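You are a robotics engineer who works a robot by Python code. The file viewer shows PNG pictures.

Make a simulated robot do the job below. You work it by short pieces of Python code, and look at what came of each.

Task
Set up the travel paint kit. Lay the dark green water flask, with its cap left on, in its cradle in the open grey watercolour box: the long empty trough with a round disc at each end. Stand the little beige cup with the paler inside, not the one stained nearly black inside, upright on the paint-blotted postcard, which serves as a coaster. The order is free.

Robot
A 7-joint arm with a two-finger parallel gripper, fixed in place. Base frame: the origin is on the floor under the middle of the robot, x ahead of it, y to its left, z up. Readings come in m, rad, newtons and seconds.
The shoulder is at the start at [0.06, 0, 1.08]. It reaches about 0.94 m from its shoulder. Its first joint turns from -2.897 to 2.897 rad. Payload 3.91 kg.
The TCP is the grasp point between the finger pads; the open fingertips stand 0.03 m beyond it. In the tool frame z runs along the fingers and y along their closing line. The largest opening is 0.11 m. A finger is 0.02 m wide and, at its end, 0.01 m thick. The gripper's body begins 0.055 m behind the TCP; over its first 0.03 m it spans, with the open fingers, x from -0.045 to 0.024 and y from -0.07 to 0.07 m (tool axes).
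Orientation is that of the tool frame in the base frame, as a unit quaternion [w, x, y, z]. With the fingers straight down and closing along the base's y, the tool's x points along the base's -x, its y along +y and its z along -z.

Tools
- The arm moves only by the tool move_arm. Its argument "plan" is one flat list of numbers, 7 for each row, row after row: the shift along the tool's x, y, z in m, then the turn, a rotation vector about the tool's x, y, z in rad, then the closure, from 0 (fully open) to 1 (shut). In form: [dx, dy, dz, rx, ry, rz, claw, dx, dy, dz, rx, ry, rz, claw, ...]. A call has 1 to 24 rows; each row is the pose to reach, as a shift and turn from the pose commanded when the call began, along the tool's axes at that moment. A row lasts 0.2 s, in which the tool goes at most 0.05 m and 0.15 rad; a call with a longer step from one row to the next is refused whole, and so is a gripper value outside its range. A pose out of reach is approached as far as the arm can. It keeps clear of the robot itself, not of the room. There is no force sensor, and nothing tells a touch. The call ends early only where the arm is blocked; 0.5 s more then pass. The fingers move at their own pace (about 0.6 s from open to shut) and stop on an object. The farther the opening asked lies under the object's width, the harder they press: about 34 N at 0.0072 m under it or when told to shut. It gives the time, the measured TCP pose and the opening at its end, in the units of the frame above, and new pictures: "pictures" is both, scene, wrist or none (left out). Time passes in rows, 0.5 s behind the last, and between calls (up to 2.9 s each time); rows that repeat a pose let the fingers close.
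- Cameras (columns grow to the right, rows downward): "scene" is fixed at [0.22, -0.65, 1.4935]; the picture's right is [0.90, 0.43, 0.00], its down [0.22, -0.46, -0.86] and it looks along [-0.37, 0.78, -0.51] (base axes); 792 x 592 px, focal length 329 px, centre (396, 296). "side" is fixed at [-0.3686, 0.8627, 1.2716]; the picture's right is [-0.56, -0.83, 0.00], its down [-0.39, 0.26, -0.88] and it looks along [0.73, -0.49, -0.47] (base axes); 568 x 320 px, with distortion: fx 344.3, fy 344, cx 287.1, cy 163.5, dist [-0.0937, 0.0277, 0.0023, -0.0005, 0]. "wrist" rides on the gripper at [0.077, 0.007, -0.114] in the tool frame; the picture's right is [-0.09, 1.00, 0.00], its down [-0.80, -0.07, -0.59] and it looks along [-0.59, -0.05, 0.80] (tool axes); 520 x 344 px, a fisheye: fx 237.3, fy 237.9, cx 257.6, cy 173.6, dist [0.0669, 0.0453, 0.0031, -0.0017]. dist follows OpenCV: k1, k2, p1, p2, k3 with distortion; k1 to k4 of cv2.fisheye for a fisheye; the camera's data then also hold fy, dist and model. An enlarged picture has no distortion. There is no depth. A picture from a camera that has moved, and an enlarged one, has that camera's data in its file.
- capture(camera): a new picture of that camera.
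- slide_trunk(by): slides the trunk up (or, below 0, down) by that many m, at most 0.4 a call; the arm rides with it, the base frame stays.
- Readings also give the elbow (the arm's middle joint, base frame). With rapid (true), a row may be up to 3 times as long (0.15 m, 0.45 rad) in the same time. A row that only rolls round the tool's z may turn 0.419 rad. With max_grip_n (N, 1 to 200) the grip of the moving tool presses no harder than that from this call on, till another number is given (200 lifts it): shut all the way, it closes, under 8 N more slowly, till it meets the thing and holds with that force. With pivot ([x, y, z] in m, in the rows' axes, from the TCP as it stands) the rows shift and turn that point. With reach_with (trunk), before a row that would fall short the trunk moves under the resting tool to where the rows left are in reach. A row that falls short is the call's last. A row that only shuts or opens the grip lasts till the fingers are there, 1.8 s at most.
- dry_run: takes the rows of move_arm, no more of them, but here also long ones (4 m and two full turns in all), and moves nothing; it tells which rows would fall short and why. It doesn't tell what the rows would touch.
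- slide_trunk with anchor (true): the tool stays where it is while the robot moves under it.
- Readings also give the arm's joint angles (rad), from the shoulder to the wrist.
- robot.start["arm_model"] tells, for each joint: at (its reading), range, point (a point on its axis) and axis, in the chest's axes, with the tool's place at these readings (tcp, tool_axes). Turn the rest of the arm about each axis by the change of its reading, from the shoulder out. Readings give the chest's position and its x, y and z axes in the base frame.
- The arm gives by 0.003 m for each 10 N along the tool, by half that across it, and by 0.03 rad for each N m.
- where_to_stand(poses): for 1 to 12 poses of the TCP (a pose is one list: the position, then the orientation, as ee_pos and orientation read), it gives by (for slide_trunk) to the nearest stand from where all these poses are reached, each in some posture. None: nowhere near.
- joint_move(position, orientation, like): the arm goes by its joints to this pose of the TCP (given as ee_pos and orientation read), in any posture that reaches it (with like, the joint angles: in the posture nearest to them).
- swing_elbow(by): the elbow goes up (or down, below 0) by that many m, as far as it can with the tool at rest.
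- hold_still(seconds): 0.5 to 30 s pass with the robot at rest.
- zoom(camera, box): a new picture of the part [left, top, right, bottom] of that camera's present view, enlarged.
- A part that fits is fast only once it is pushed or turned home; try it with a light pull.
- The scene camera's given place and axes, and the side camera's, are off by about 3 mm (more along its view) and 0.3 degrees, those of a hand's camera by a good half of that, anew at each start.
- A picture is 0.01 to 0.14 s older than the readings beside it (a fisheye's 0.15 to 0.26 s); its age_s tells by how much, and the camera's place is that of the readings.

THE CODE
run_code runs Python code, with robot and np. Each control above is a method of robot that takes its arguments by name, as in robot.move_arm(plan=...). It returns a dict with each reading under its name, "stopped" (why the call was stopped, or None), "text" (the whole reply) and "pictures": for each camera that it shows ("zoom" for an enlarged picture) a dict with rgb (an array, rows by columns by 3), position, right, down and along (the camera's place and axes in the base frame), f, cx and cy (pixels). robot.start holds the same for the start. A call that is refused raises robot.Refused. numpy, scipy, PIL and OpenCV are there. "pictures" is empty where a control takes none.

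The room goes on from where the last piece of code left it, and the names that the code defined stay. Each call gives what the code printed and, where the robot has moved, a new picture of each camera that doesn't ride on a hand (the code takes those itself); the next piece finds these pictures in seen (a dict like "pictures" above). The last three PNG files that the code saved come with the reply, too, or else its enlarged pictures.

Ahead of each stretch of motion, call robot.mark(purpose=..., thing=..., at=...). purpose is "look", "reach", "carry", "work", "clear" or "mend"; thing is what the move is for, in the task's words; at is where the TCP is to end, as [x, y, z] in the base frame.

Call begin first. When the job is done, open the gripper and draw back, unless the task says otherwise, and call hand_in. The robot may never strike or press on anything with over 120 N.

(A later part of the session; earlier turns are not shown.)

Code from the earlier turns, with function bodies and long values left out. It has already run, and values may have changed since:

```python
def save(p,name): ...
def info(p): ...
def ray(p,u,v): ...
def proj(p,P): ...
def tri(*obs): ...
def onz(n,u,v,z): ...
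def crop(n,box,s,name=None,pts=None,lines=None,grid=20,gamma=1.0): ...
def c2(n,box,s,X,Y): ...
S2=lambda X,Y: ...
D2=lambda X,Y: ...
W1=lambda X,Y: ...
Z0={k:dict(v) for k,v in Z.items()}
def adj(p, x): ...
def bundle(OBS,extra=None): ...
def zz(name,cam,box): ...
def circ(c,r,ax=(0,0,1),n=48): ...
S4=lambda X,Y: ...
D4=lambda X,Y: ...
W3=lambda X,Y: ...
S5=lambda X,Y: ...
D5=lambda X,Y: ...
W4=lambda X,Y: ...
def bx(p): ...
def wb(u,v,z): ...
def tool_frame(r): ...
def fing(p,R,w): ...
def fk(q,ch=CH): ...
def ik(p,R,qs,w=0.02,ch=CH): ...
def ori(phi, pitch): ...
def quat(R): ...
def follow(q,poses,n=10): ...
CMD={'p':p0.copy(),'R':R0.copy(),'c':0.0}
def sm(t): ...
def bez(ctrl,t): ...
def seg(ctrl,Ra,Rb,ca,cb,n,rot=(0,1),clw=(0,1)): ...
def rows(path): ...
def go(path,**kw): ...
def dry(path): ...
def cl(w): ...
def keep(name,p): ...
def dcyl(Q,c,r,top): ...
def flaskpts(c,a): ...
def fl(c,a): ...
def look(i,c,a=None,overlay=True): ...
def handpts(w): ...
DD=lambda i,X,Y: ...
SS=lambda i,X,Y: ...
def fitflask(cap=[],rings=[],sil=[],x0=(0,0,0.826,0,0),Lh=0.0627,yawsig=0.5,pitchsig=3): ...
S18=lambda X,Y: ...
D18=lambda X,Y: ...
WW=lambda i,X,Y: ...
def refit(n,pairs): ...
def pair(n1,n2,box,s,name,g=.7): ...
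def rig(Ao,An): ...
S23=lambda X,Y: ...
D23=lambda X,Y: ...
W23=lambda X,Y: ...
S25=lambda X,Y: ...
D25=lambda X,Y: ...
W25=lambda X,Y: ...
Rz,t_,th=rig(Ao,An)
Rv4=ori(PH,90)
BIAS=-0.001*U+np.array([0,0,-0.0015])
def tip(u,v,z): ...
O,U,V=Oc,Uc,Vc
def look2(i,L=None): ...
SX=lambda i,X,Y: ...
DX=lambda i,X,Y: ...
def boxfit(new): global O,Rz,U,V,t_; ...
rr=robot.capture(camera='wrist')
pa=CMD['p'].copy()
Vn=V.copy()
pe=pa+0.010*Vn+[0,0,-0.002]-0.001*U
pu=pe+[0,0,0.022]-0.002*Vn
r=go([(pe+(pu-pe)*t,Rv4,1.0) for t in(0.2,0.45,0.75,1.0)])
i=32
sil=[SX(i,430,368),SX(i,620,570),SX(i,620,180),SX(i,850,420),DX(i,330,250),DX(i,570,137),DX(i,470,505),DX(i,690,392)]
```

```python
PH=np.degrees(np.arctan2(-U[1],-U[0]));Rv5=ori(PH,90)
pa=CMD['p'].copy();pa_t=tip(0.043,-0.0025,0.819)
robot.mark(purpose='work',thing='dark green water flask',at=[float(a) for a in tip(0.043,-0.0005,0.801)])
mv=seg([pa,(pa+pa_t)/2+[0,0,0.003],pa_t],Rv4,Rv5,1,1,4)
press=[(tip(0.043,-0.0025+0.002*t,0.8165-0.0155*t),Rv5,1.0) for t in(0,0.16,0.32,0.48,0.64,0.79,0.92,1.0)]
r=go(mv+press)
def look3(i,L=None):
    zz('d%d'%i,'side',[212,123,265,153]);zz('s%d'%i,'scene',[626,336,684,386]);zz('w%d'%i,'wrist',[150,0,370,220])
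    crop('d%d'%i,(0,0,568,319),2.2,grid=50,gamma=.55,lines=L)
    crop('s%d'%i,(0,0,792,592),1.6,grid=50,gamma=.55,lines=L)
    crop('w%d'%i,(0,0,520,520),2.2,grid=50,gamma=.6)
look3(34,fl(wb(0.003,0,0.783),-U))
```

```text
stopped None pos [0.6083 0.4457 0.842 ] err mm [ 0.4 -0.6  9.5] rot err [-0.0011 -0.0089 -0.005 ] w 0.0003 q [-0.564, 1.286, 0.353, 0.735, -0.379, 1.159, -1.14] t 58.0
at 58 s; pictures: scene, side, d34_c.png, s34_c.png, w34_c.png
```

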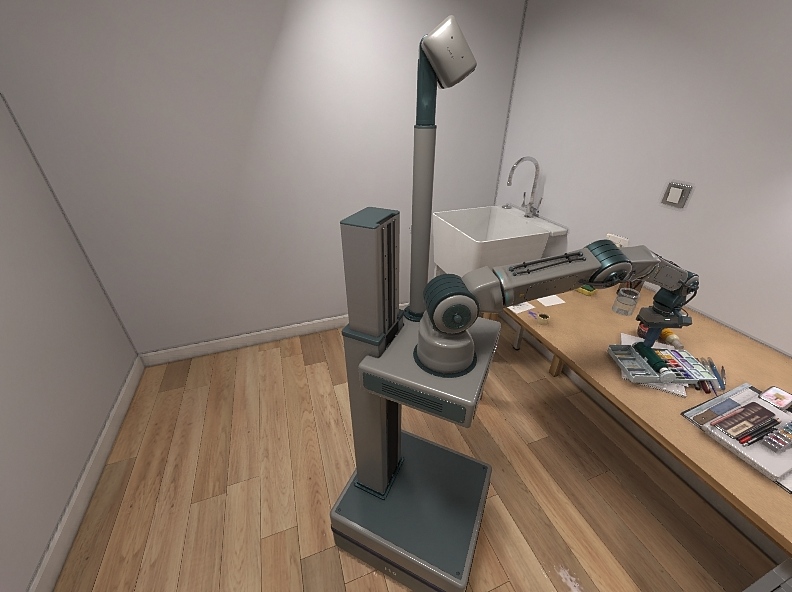

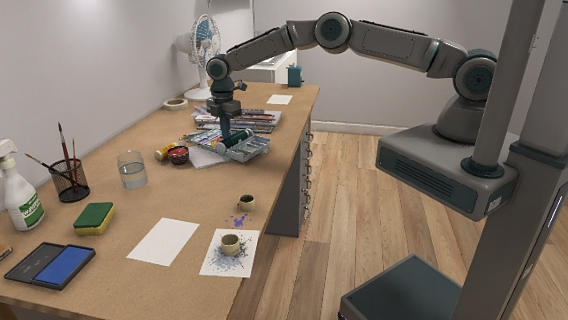

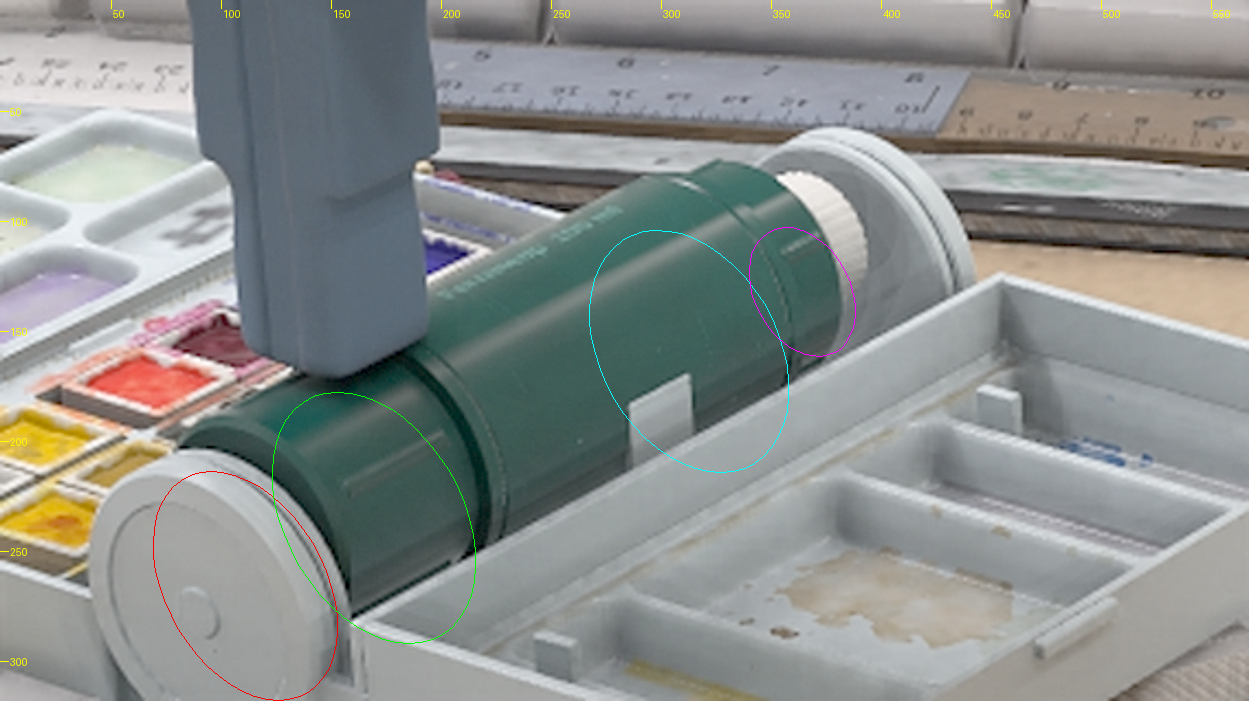

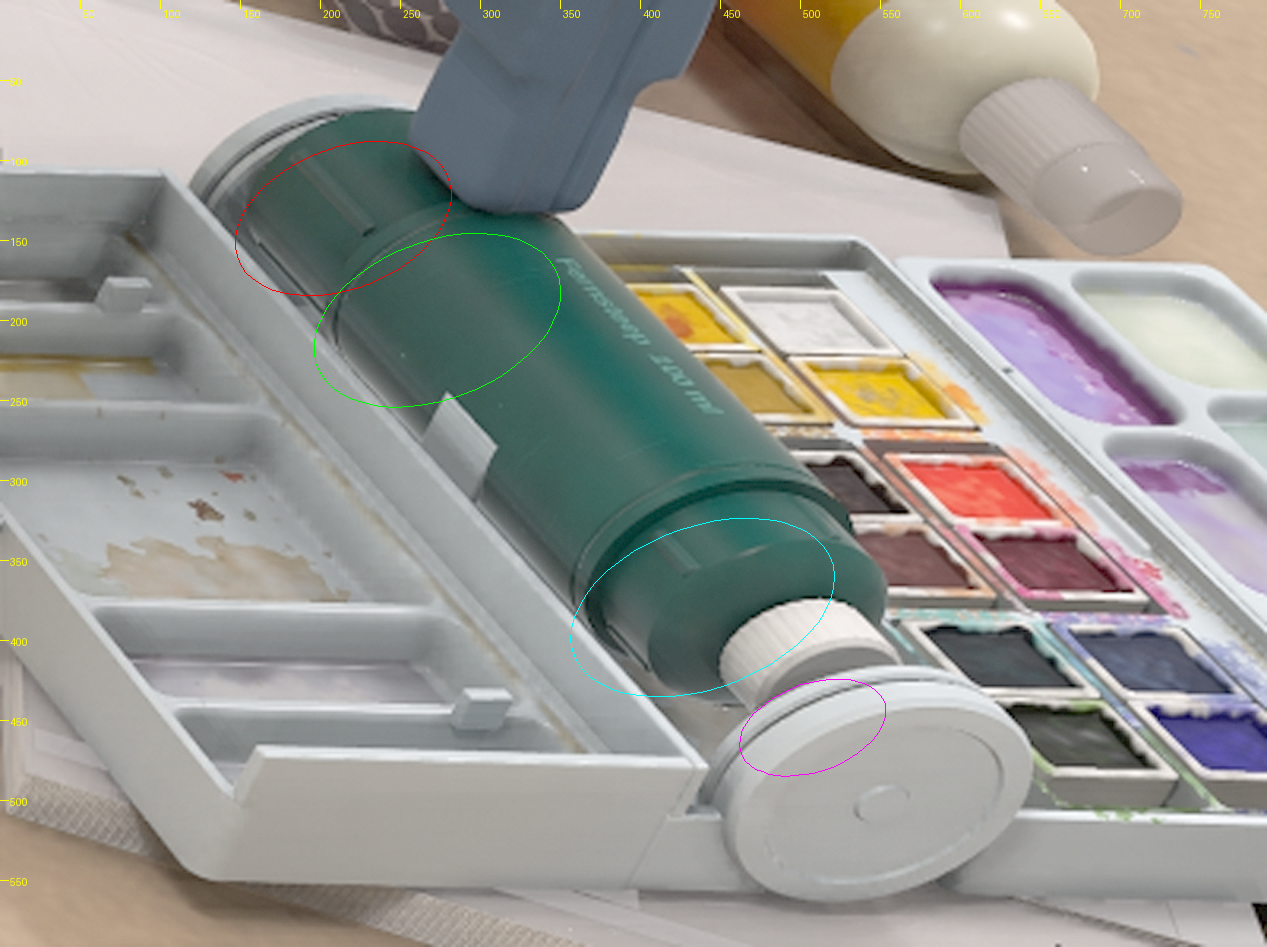

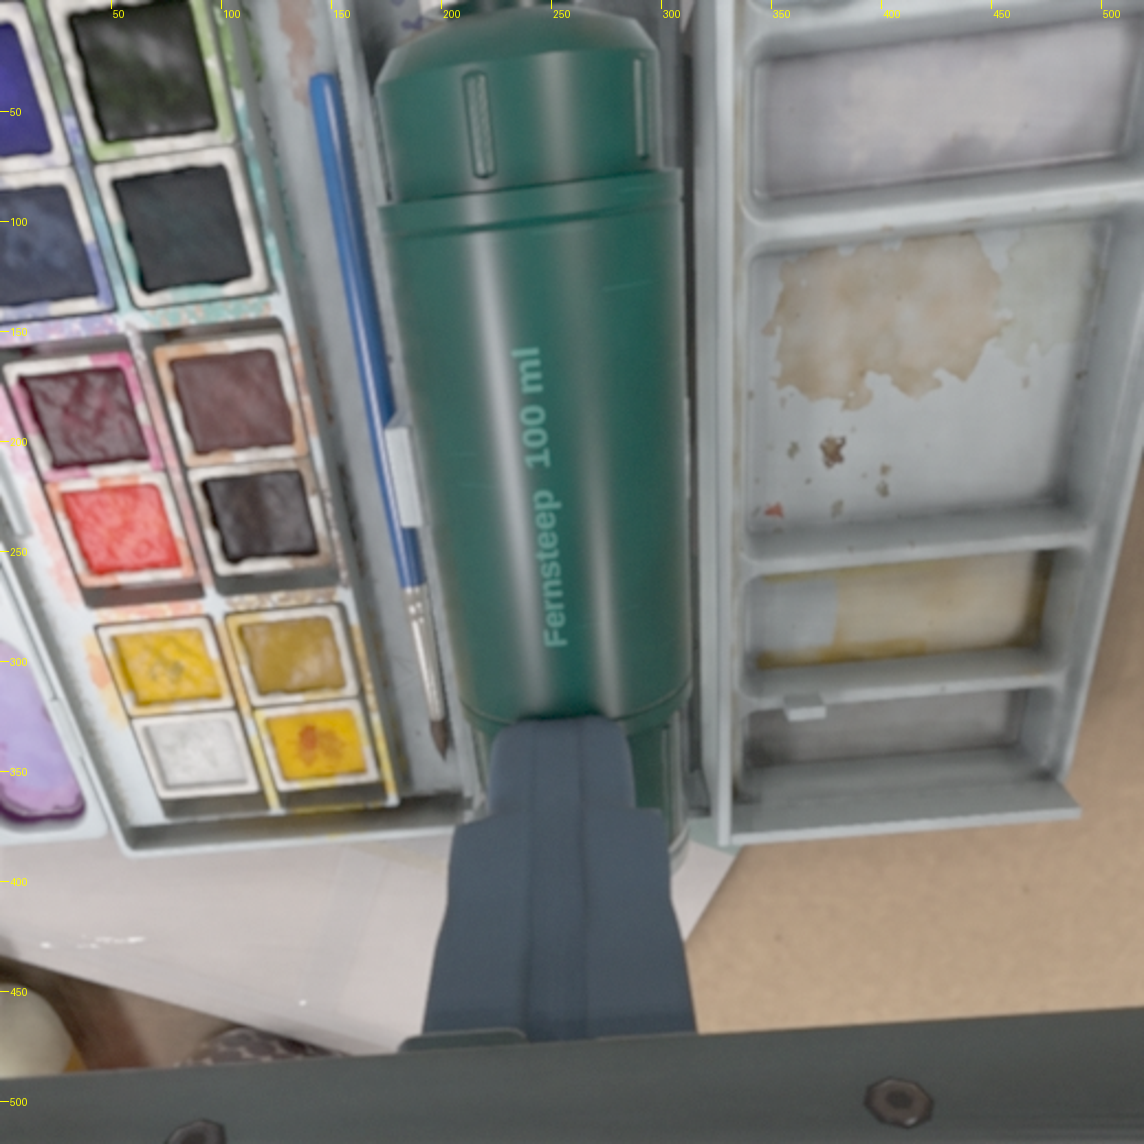

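```python
ft={32:{'ribB0':[SX(32,340,122),DX(32,244,487)],'ribB1':[SX(32,427,204),DX(32,354,433)],'dot':[SX(32,465,345),DX(32,498,436)],'ribA0':[SX(32,729,536),DX(32,728,228)],'ribA1':[SX(32,771,579),DX(32,769,205)],'clipA':[SX(32,567,446),DX(32,619,361)],'A':[SX(32,794,787),DX(32,964,253)],'B':[SX(32,203,143),DX(32,243,638)]},
    34:{'ribB0':[SX(34,292,152),DX(34,346,488)],'ribB1':[SX(34,371,229),DX(34,442,434)],'dot':[SX(34,403,354),DX(34,579,441)],'ribA0':[SX(34,661,532),DX(34,782,254)],'ribA1':[SX(34,696,569),DX(34,817,236)],'clipA':[SX(34,497,447),DX(34,689,373)],'A':[SX(34,704,765),DX(34,1003,274)],'B':[SX(34,163,171),DX(34,354,622)]}}
for k in ft[32]: print(k,[ (bx(tri(*ft[i][k])[0]).tolist(),tri(*ft[i][k])[1][0]) for i in ft])
look3(35)
for a_,b_ in(('s34','s35'),('d34','d35')): print(a_,np.abs(Z0[a_]['rgb'].astype(int)-Z0[b_]['rgb'].astype(int)).mean())
zz('w36','wrist',[330,60,440,190]);zz('d36','side',[205,135,245,165]);zz('s36','scene',[655,362,700,392])
```

```text
ribB0 [([61.4, -18.6, 801.7], 0.2), ([61.5, -17.6, 801.1], 0.2)]
ribB1 [([40.3, -18.0, 801.6], 0.5), ([40.5, -16.8, 801.3], 0.1)]
dot [([17.2, -22.1, 792.9], 0.0), ([17.6, -21.9, 792.9], 0.1)]
ribA0 [([-35.7, -18.4, 802.3], 0.3), ([-36.0, -16.6, 802.0], 0.3)]
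ribA1 [([-44.8, -18.1, 802.3], 0.3), ([-44.5, -16.3, 801.9], 0.3)]
clipA [([-7.5, -22.0, 794.3], 0.0), ([-7.3, -21.9, 794.4], 0.1)]
A [([-73.6, -27.8, 787.8], 0.4), ([-74.0, -28.1, 787.7], 0.3)]
B [([73.5, -28.1, 787.5], 0.6), ([73.0, -28.1, 787.4], 0.5)]
s34 0.833855161980162
d34 0.8297331007991523
at 58 s; pictures: w36.png, d36.png, s36.png
```

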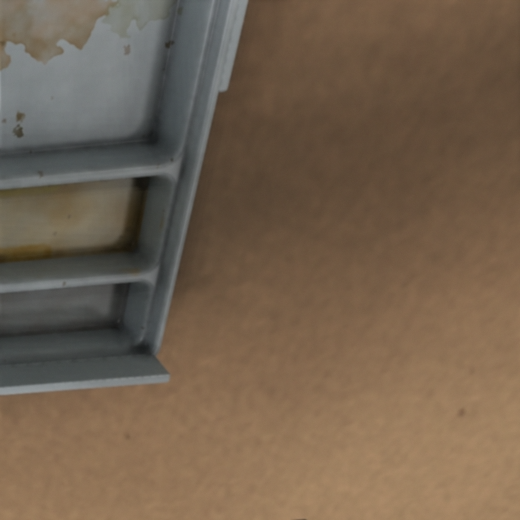

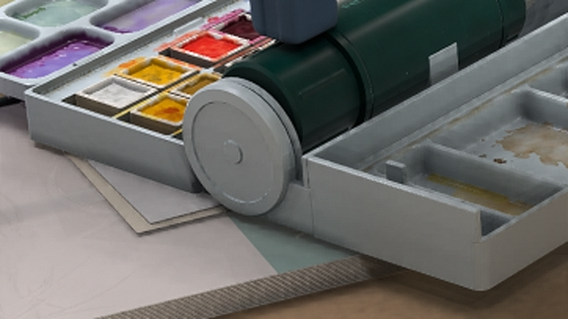

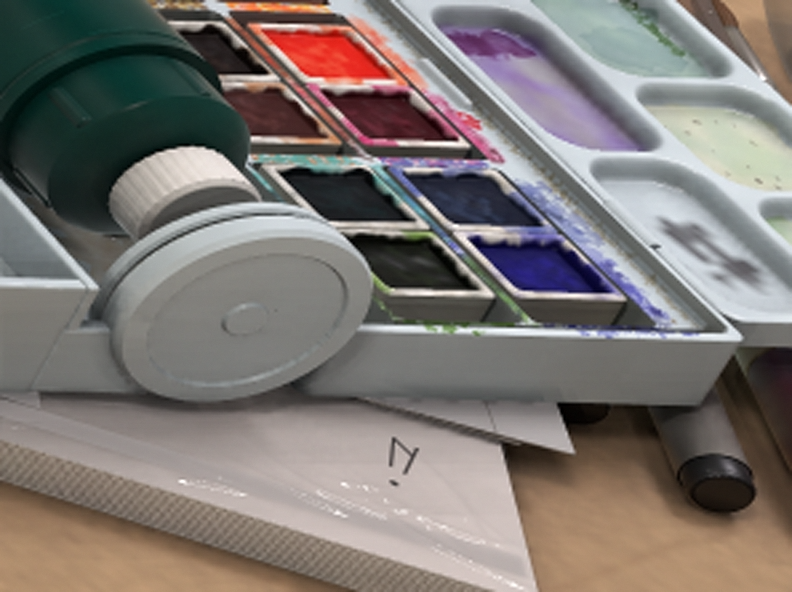

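```python
def inframe(new,feat):
    global O,U,V,Rz,t_
    keepf=(O,U,V,Rz,t_);boxfit(new)
    print({k:bx(tri(*o)[0]).tolist() for k,o in feat.items()});O,U,V,Rz,t_=keepf
print(23);inframe({'A':[S23(712,773),D23(1015,257)],'B':[S23(50,128),D23(358,665)],'pegA':[S23(467,701),D23(1026,385)],'pegB':[S23(30,255),D23(583,673)]},
  {'ribB0':[S23(203,120),D23(370,507)],'ribB1':[S23(293,205),D23(470,448)],'dot':[S23(340,341),D23(607,449)]})
print(25);inframe({'A':[S25(717,770),D25(996,275)],'B':[S25(79,125),D25(332,681)],'pegA':[S25(476,697),D25(1008,403)],'pegB':[S25(55,251),D25(556,689)]},
  {'ribB0':[S25(233,115),D25(340,517)],'ribB1':[S25(321,201),D25(444,459)],'dot':[S25(369,341),D25(578,463)]})
i=28;print(i);inframe({'A':[SX(i,762,766),DX(i,952,262)],'B':[SX(i,88,128),DX(i,316,679)],'pegA':[SX(i,523,699),DX(i,972,390)],'pegB':[SX(i,72,255),DX(i,543,684)]},
  {'ribB0':[SX(i,252,116),DX(i,312,518)],'ribB1':[SX(i,342,197),DX(i,412,456)],'dot':[SX(i,391,335),DX(i,547,457)]})
crop('s21',(250,130,520,420),4,grid=20,gamma=.55);crop('d21',(150,60,400,240),4.5,grid=20,gamma=.55)
```

```text
23
dz [ 0.0004  0.0001 -0.0002 -0.0002]
turn deg -2.24 shift mm -0.4 -8.6
{'ribB0': [57.9, -18.8, 801.3], 'ribB1': [36.8, -18.6, 801.1], 'dot': [14.4, -23.3, 792.8]}
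25
dz [ 0.0002  0.0003 -0.0002  0.0001]
turn deg -3.08 shift mm 0.5 -18.1
{'ribB0': [58.0, -18.3, 802.0], 'ribB1': [36.7, -18.2, 801.7], 'dot': [14.0, -22.0, 792.8]}
28
dz [ 0.0007 -0.0002  0.     -0.0002]
turn deg -1.07 shift mm 1.3 -13.6
{'ribB0': [58.2, -16.9, 801.2], 'ribB1': [37.4, -17.2, 801.6], 'dot': [14.7, -21.9, 793.0]}
at 58 s; pictures: s21_c.png, d21_c.png
```

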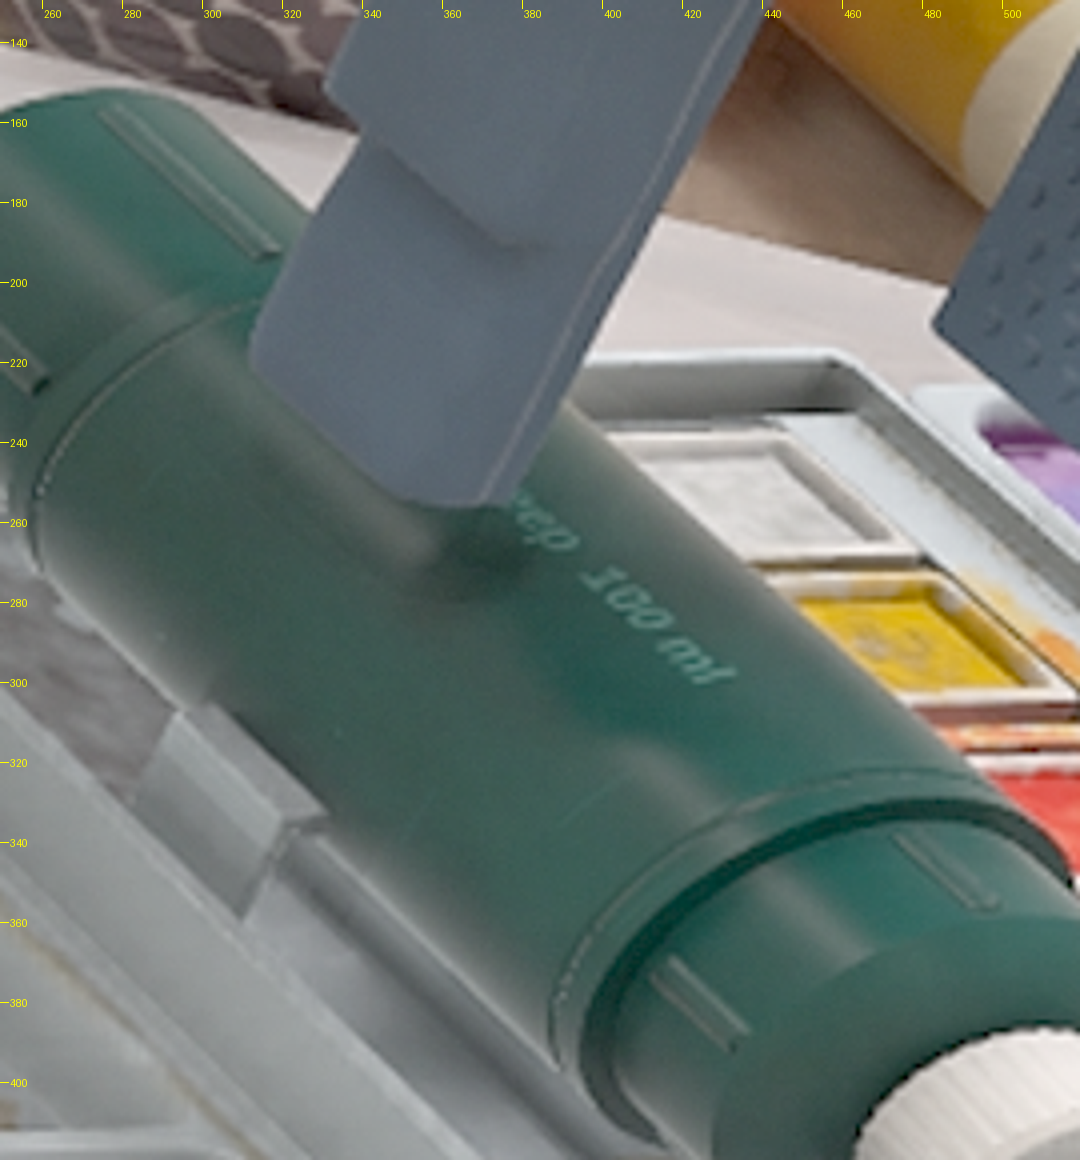

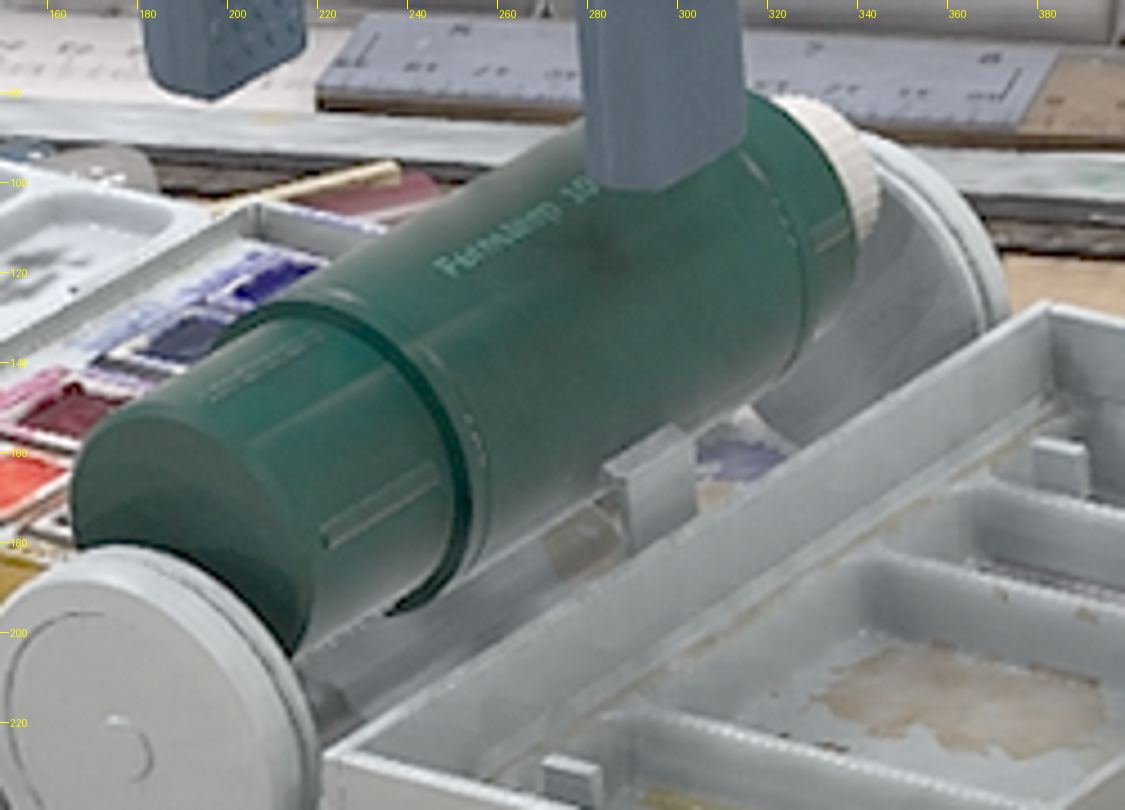

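```python
pa=CMD['p'].copy();pe=pa+0.007*V+[0,0,-0.0045]-0.001*U
robot.mark(purpose='work',thing='dark green water flask',at=[float(a) for a in pe])
r=go([(pa+(pe-pa)*t,Rv5,1.0) for t in(0.18,0.38,0.58,0.78,0.92,1.0)])
look3(37,fl(wb(0.003,0,0.783),-U))
```

```text
stopped None pos [0.6162 0.4478 0.8395] err mm [ 1.5 -0.3 11.5] rot err [ 0.0011 -0.0055 -0.0033] w 0.0003 q [-0.571, 1.326, 0.356, 0.656, -0.375, 1.196, -1.161] t 59.7
at 60 s; pictures: scene, side, d37_c.png, s37_c.png, w37_c.png
```

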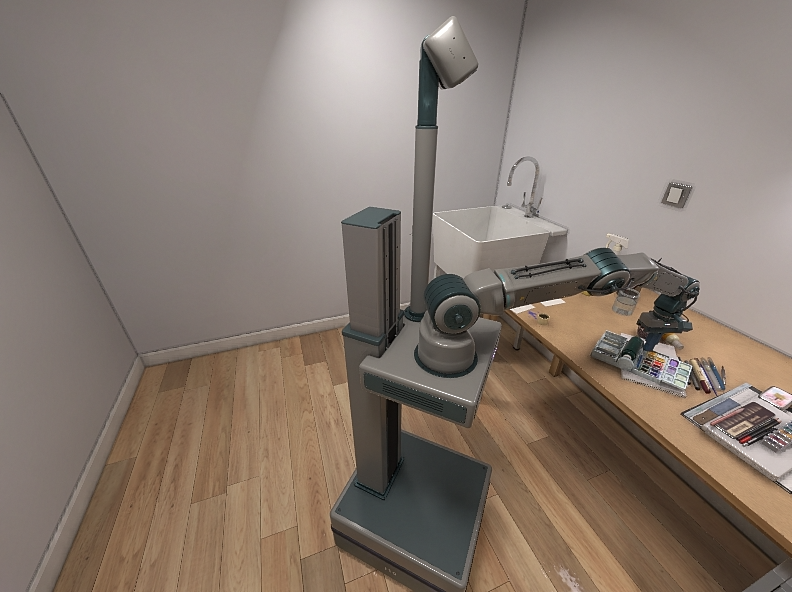

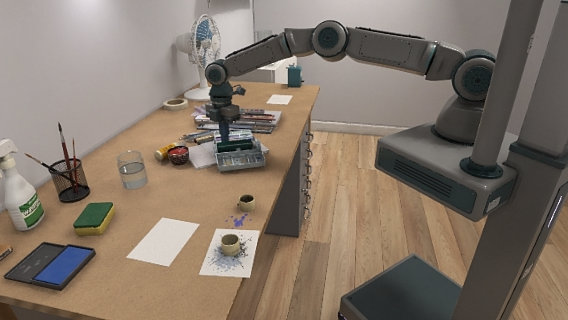

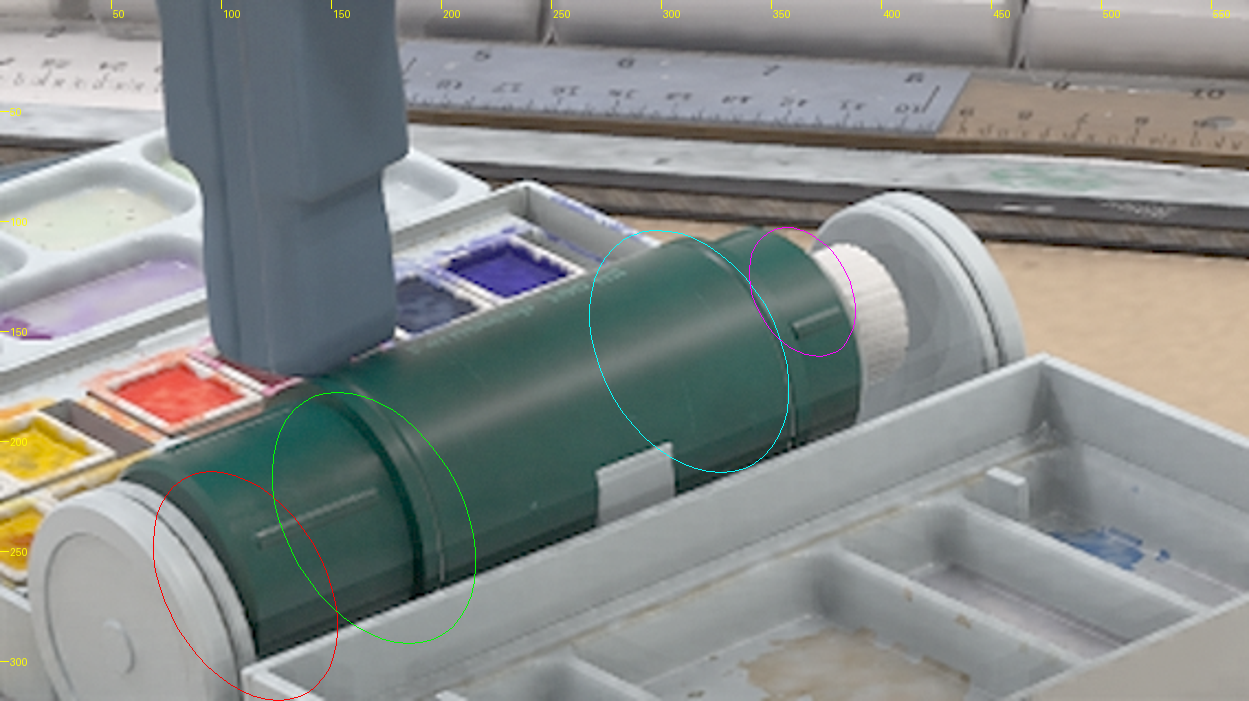

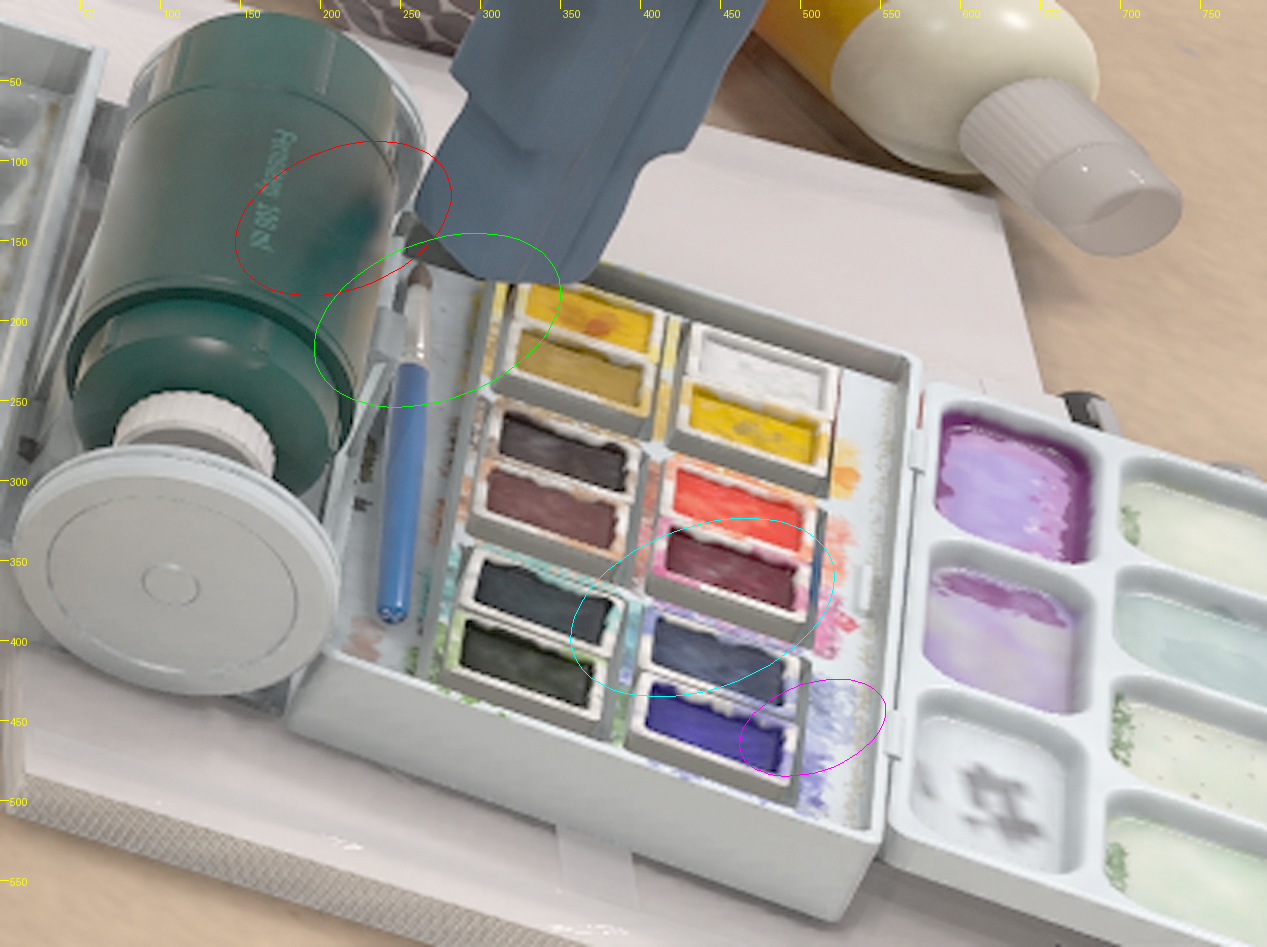

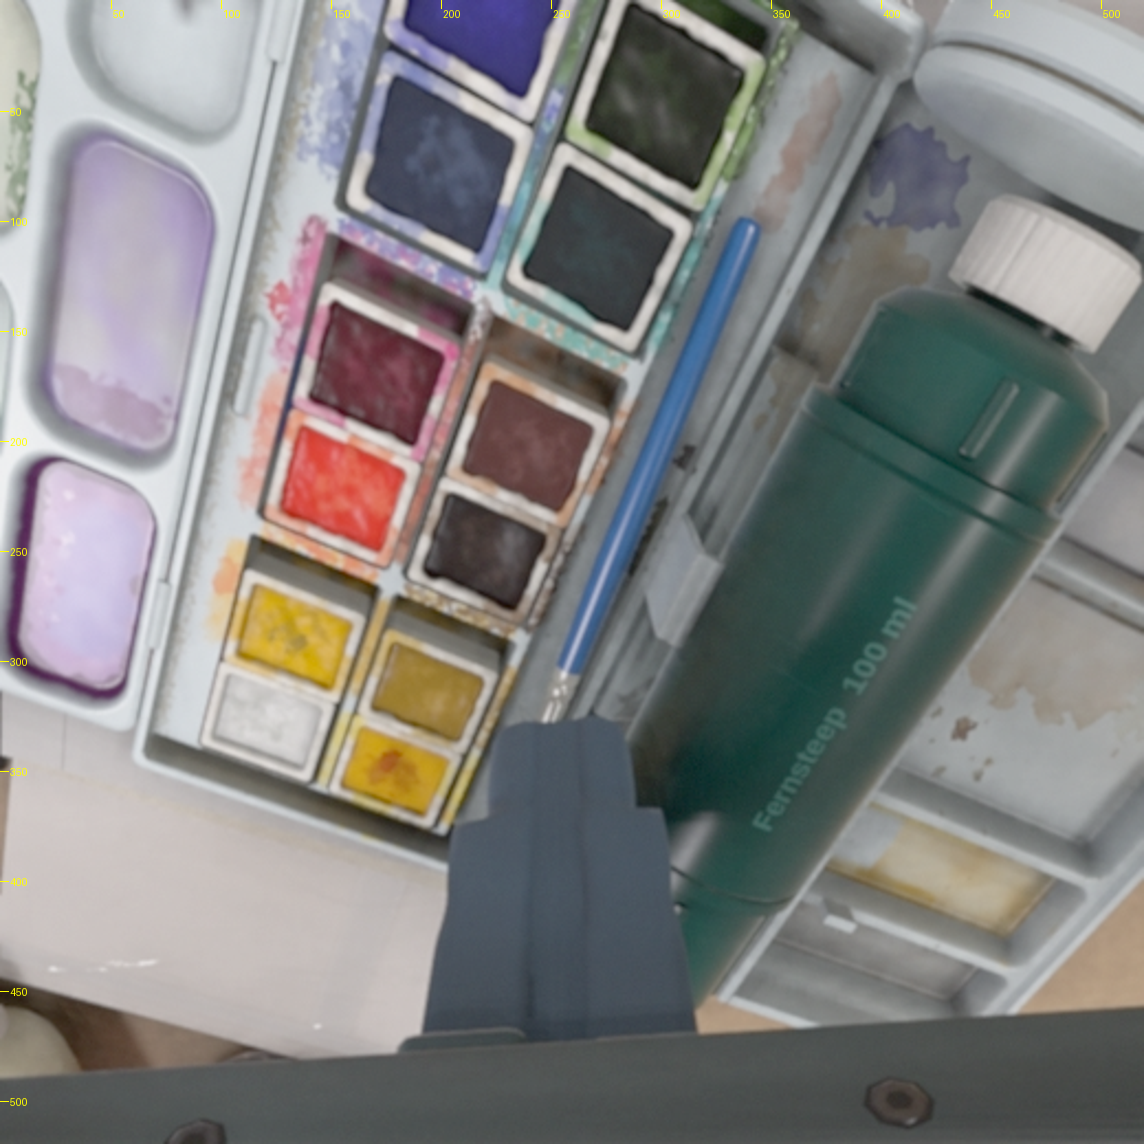

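```python
zz('s38','scene',[580,305,730,417]);zz('d38','side',[180,115,290,185]);zz('w38','wrist',[110,0,460,215])
crop('s38',(0,0,792,592),1.6,grid=50,gamma=.8)
crop('d38',(0,0,568,319),2.2,grid=50,gamma=.8)
crop('w38',(0,0,520,520),2.2,grid=50,gamma=.8)
```

```text
at 60 s; pictures: s38_c.png, d38_c.png, w38_c.png
```

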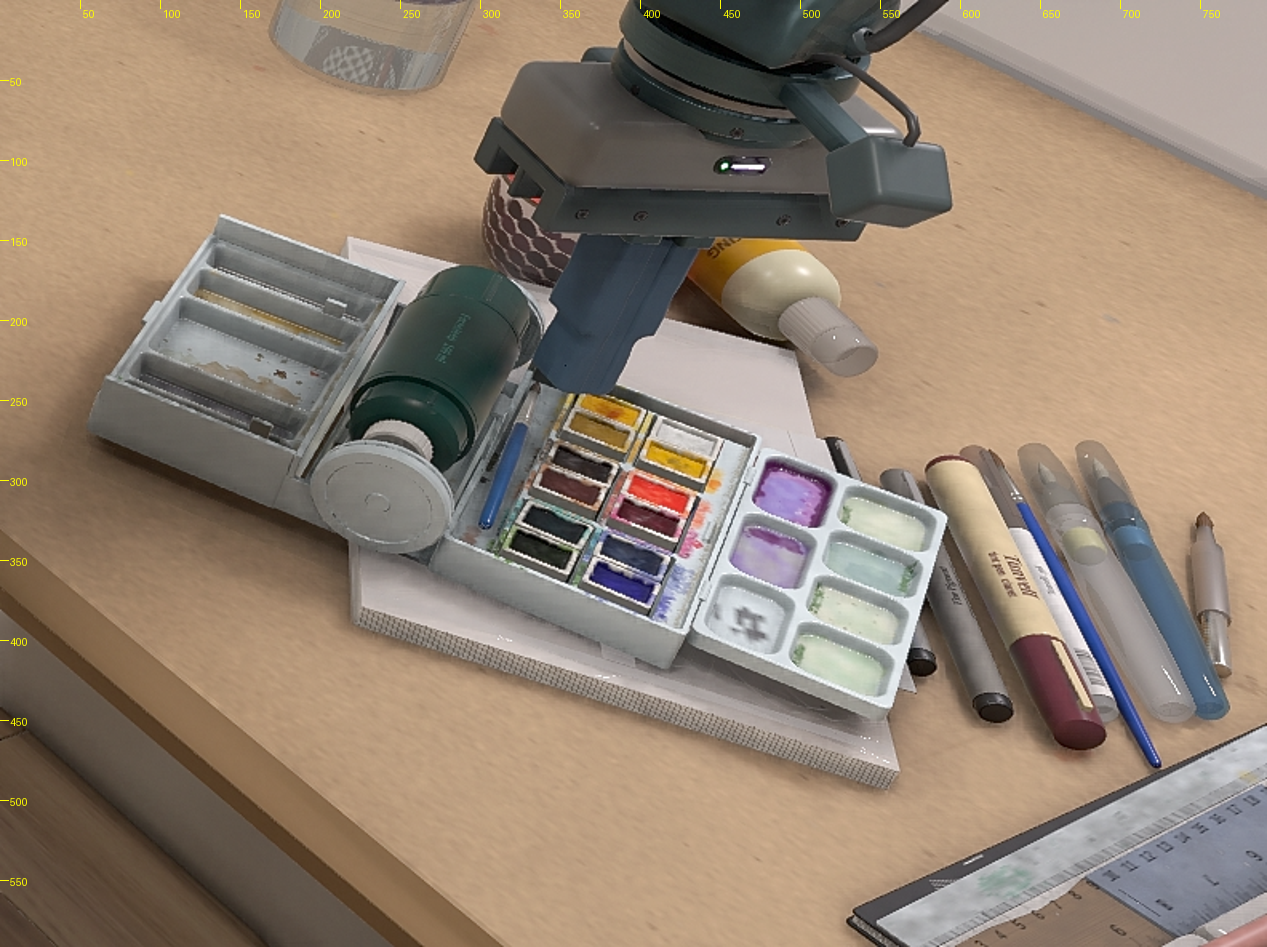

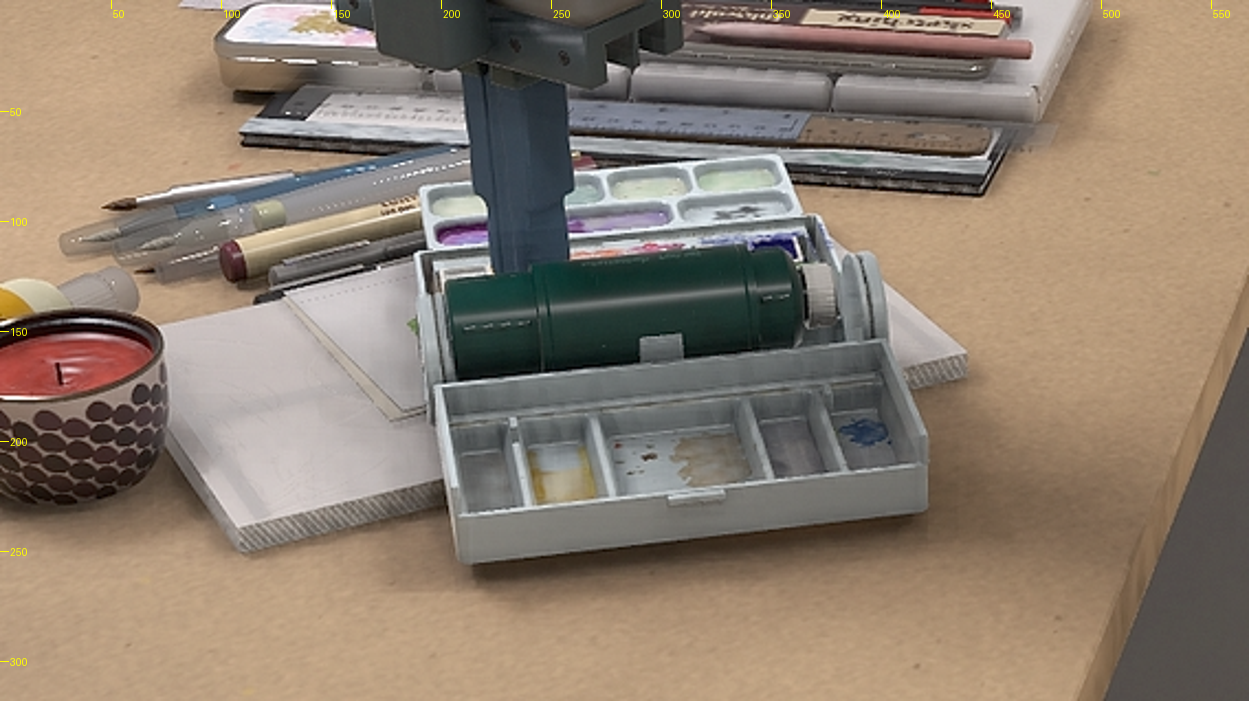

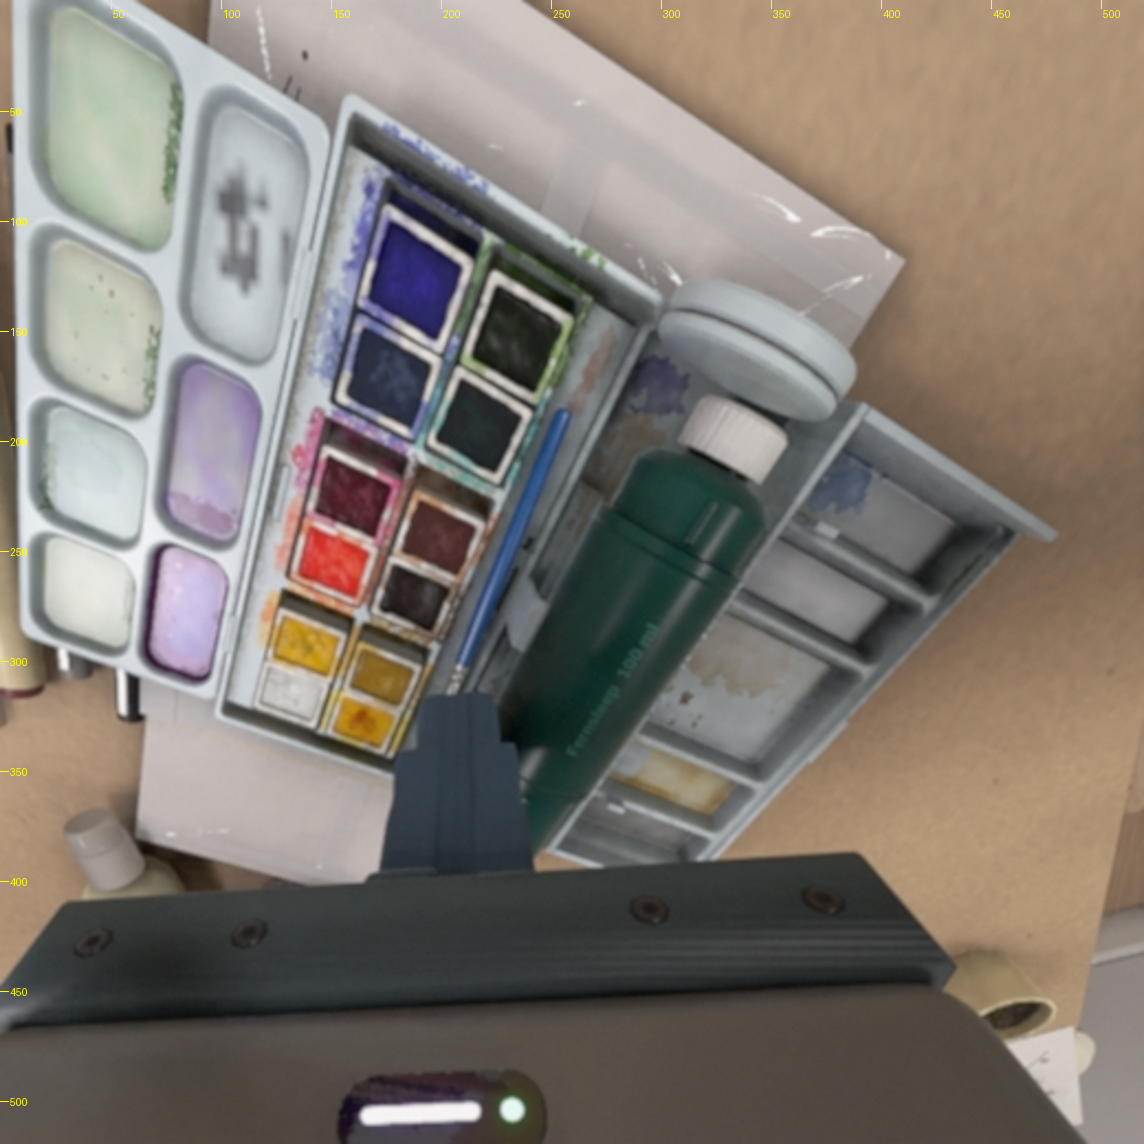

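```python
i=38
boxfit({'A':[SX(i,297,452),DX(i,886,340)],'B':[SX(i,403,282),DX(i,435,386)],'pegA':[SX(i,261,424),DX(i,832,385)],'pegB':[SX(i,336,301),DX(i,513,420)]})
print(O,'LA',bx(tri(SX(i,103,375),DX(i,927,437))[0]),'LB',bx(tri(SX(i,220,215),DX(i,457,488))[0]))
for nm,(X,Y) in {'pad c1':(348,236),'pad c2':(359,607),'pad c3':(897,771),'pad c4':(797,349)}.items(): print(nm,onz(*SX(i,X,Y),0.7605),bx(onz(*SX(i,X,Y),0.7605)))
for k,uv in {'c1':(135,147),'c2':(141,430),'c3':(550,541)}.items(): print('pad at start',k,onz('s2',*uv,0.7605))
zz('d39','side',[213,135,263,163]);zz('s39','scene',[606,328,656,378])
L=fl(wb(0.003,-0.0025,0.7943),-U)
crop('d39',(0,0,568,319),2.2,grid=50,gamma=.55,lines=L)
crop('s39',(0,0,792,592),1.6,grid=50,gamma=.55,lines=L)
print('tip',bx(CMD['p']+BIAS-[0,0,.03]))
```

```text
dz [-0.0013 -0.0011 -0.0024 -0.0012]
turn deg -49.19 shift mm 37.1 -44.2
[0.57032481 0.42473582 0.        ] LA [-73.2 -96.2 783.7] LB [ 72.1 -96.  784.8]
pad c1 [0.5635 0.5717 0.7605] [135.9 -56.3 760.5]
pad c2 [0.5419 0.3159 0.7605] [-112.    10.2  760.5]
pad c3 [0.6998 0.3037 0.7605] [-69.9 162.9 760.5]
pad c4 [0.7224 0.5614 0.7605] [180.2  96.6 760.5]
pad at start c1 [0.563  0.5694 0.7605]
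pad at start c2 [0.5402 0.3111 0.7605]
pad at start c3 [0.7012 0.309  0.7605]
tip [ 36.3  34.6 796.5]
at 60 s; pictures: s39.png, d39_c.png, s39_c.png
```

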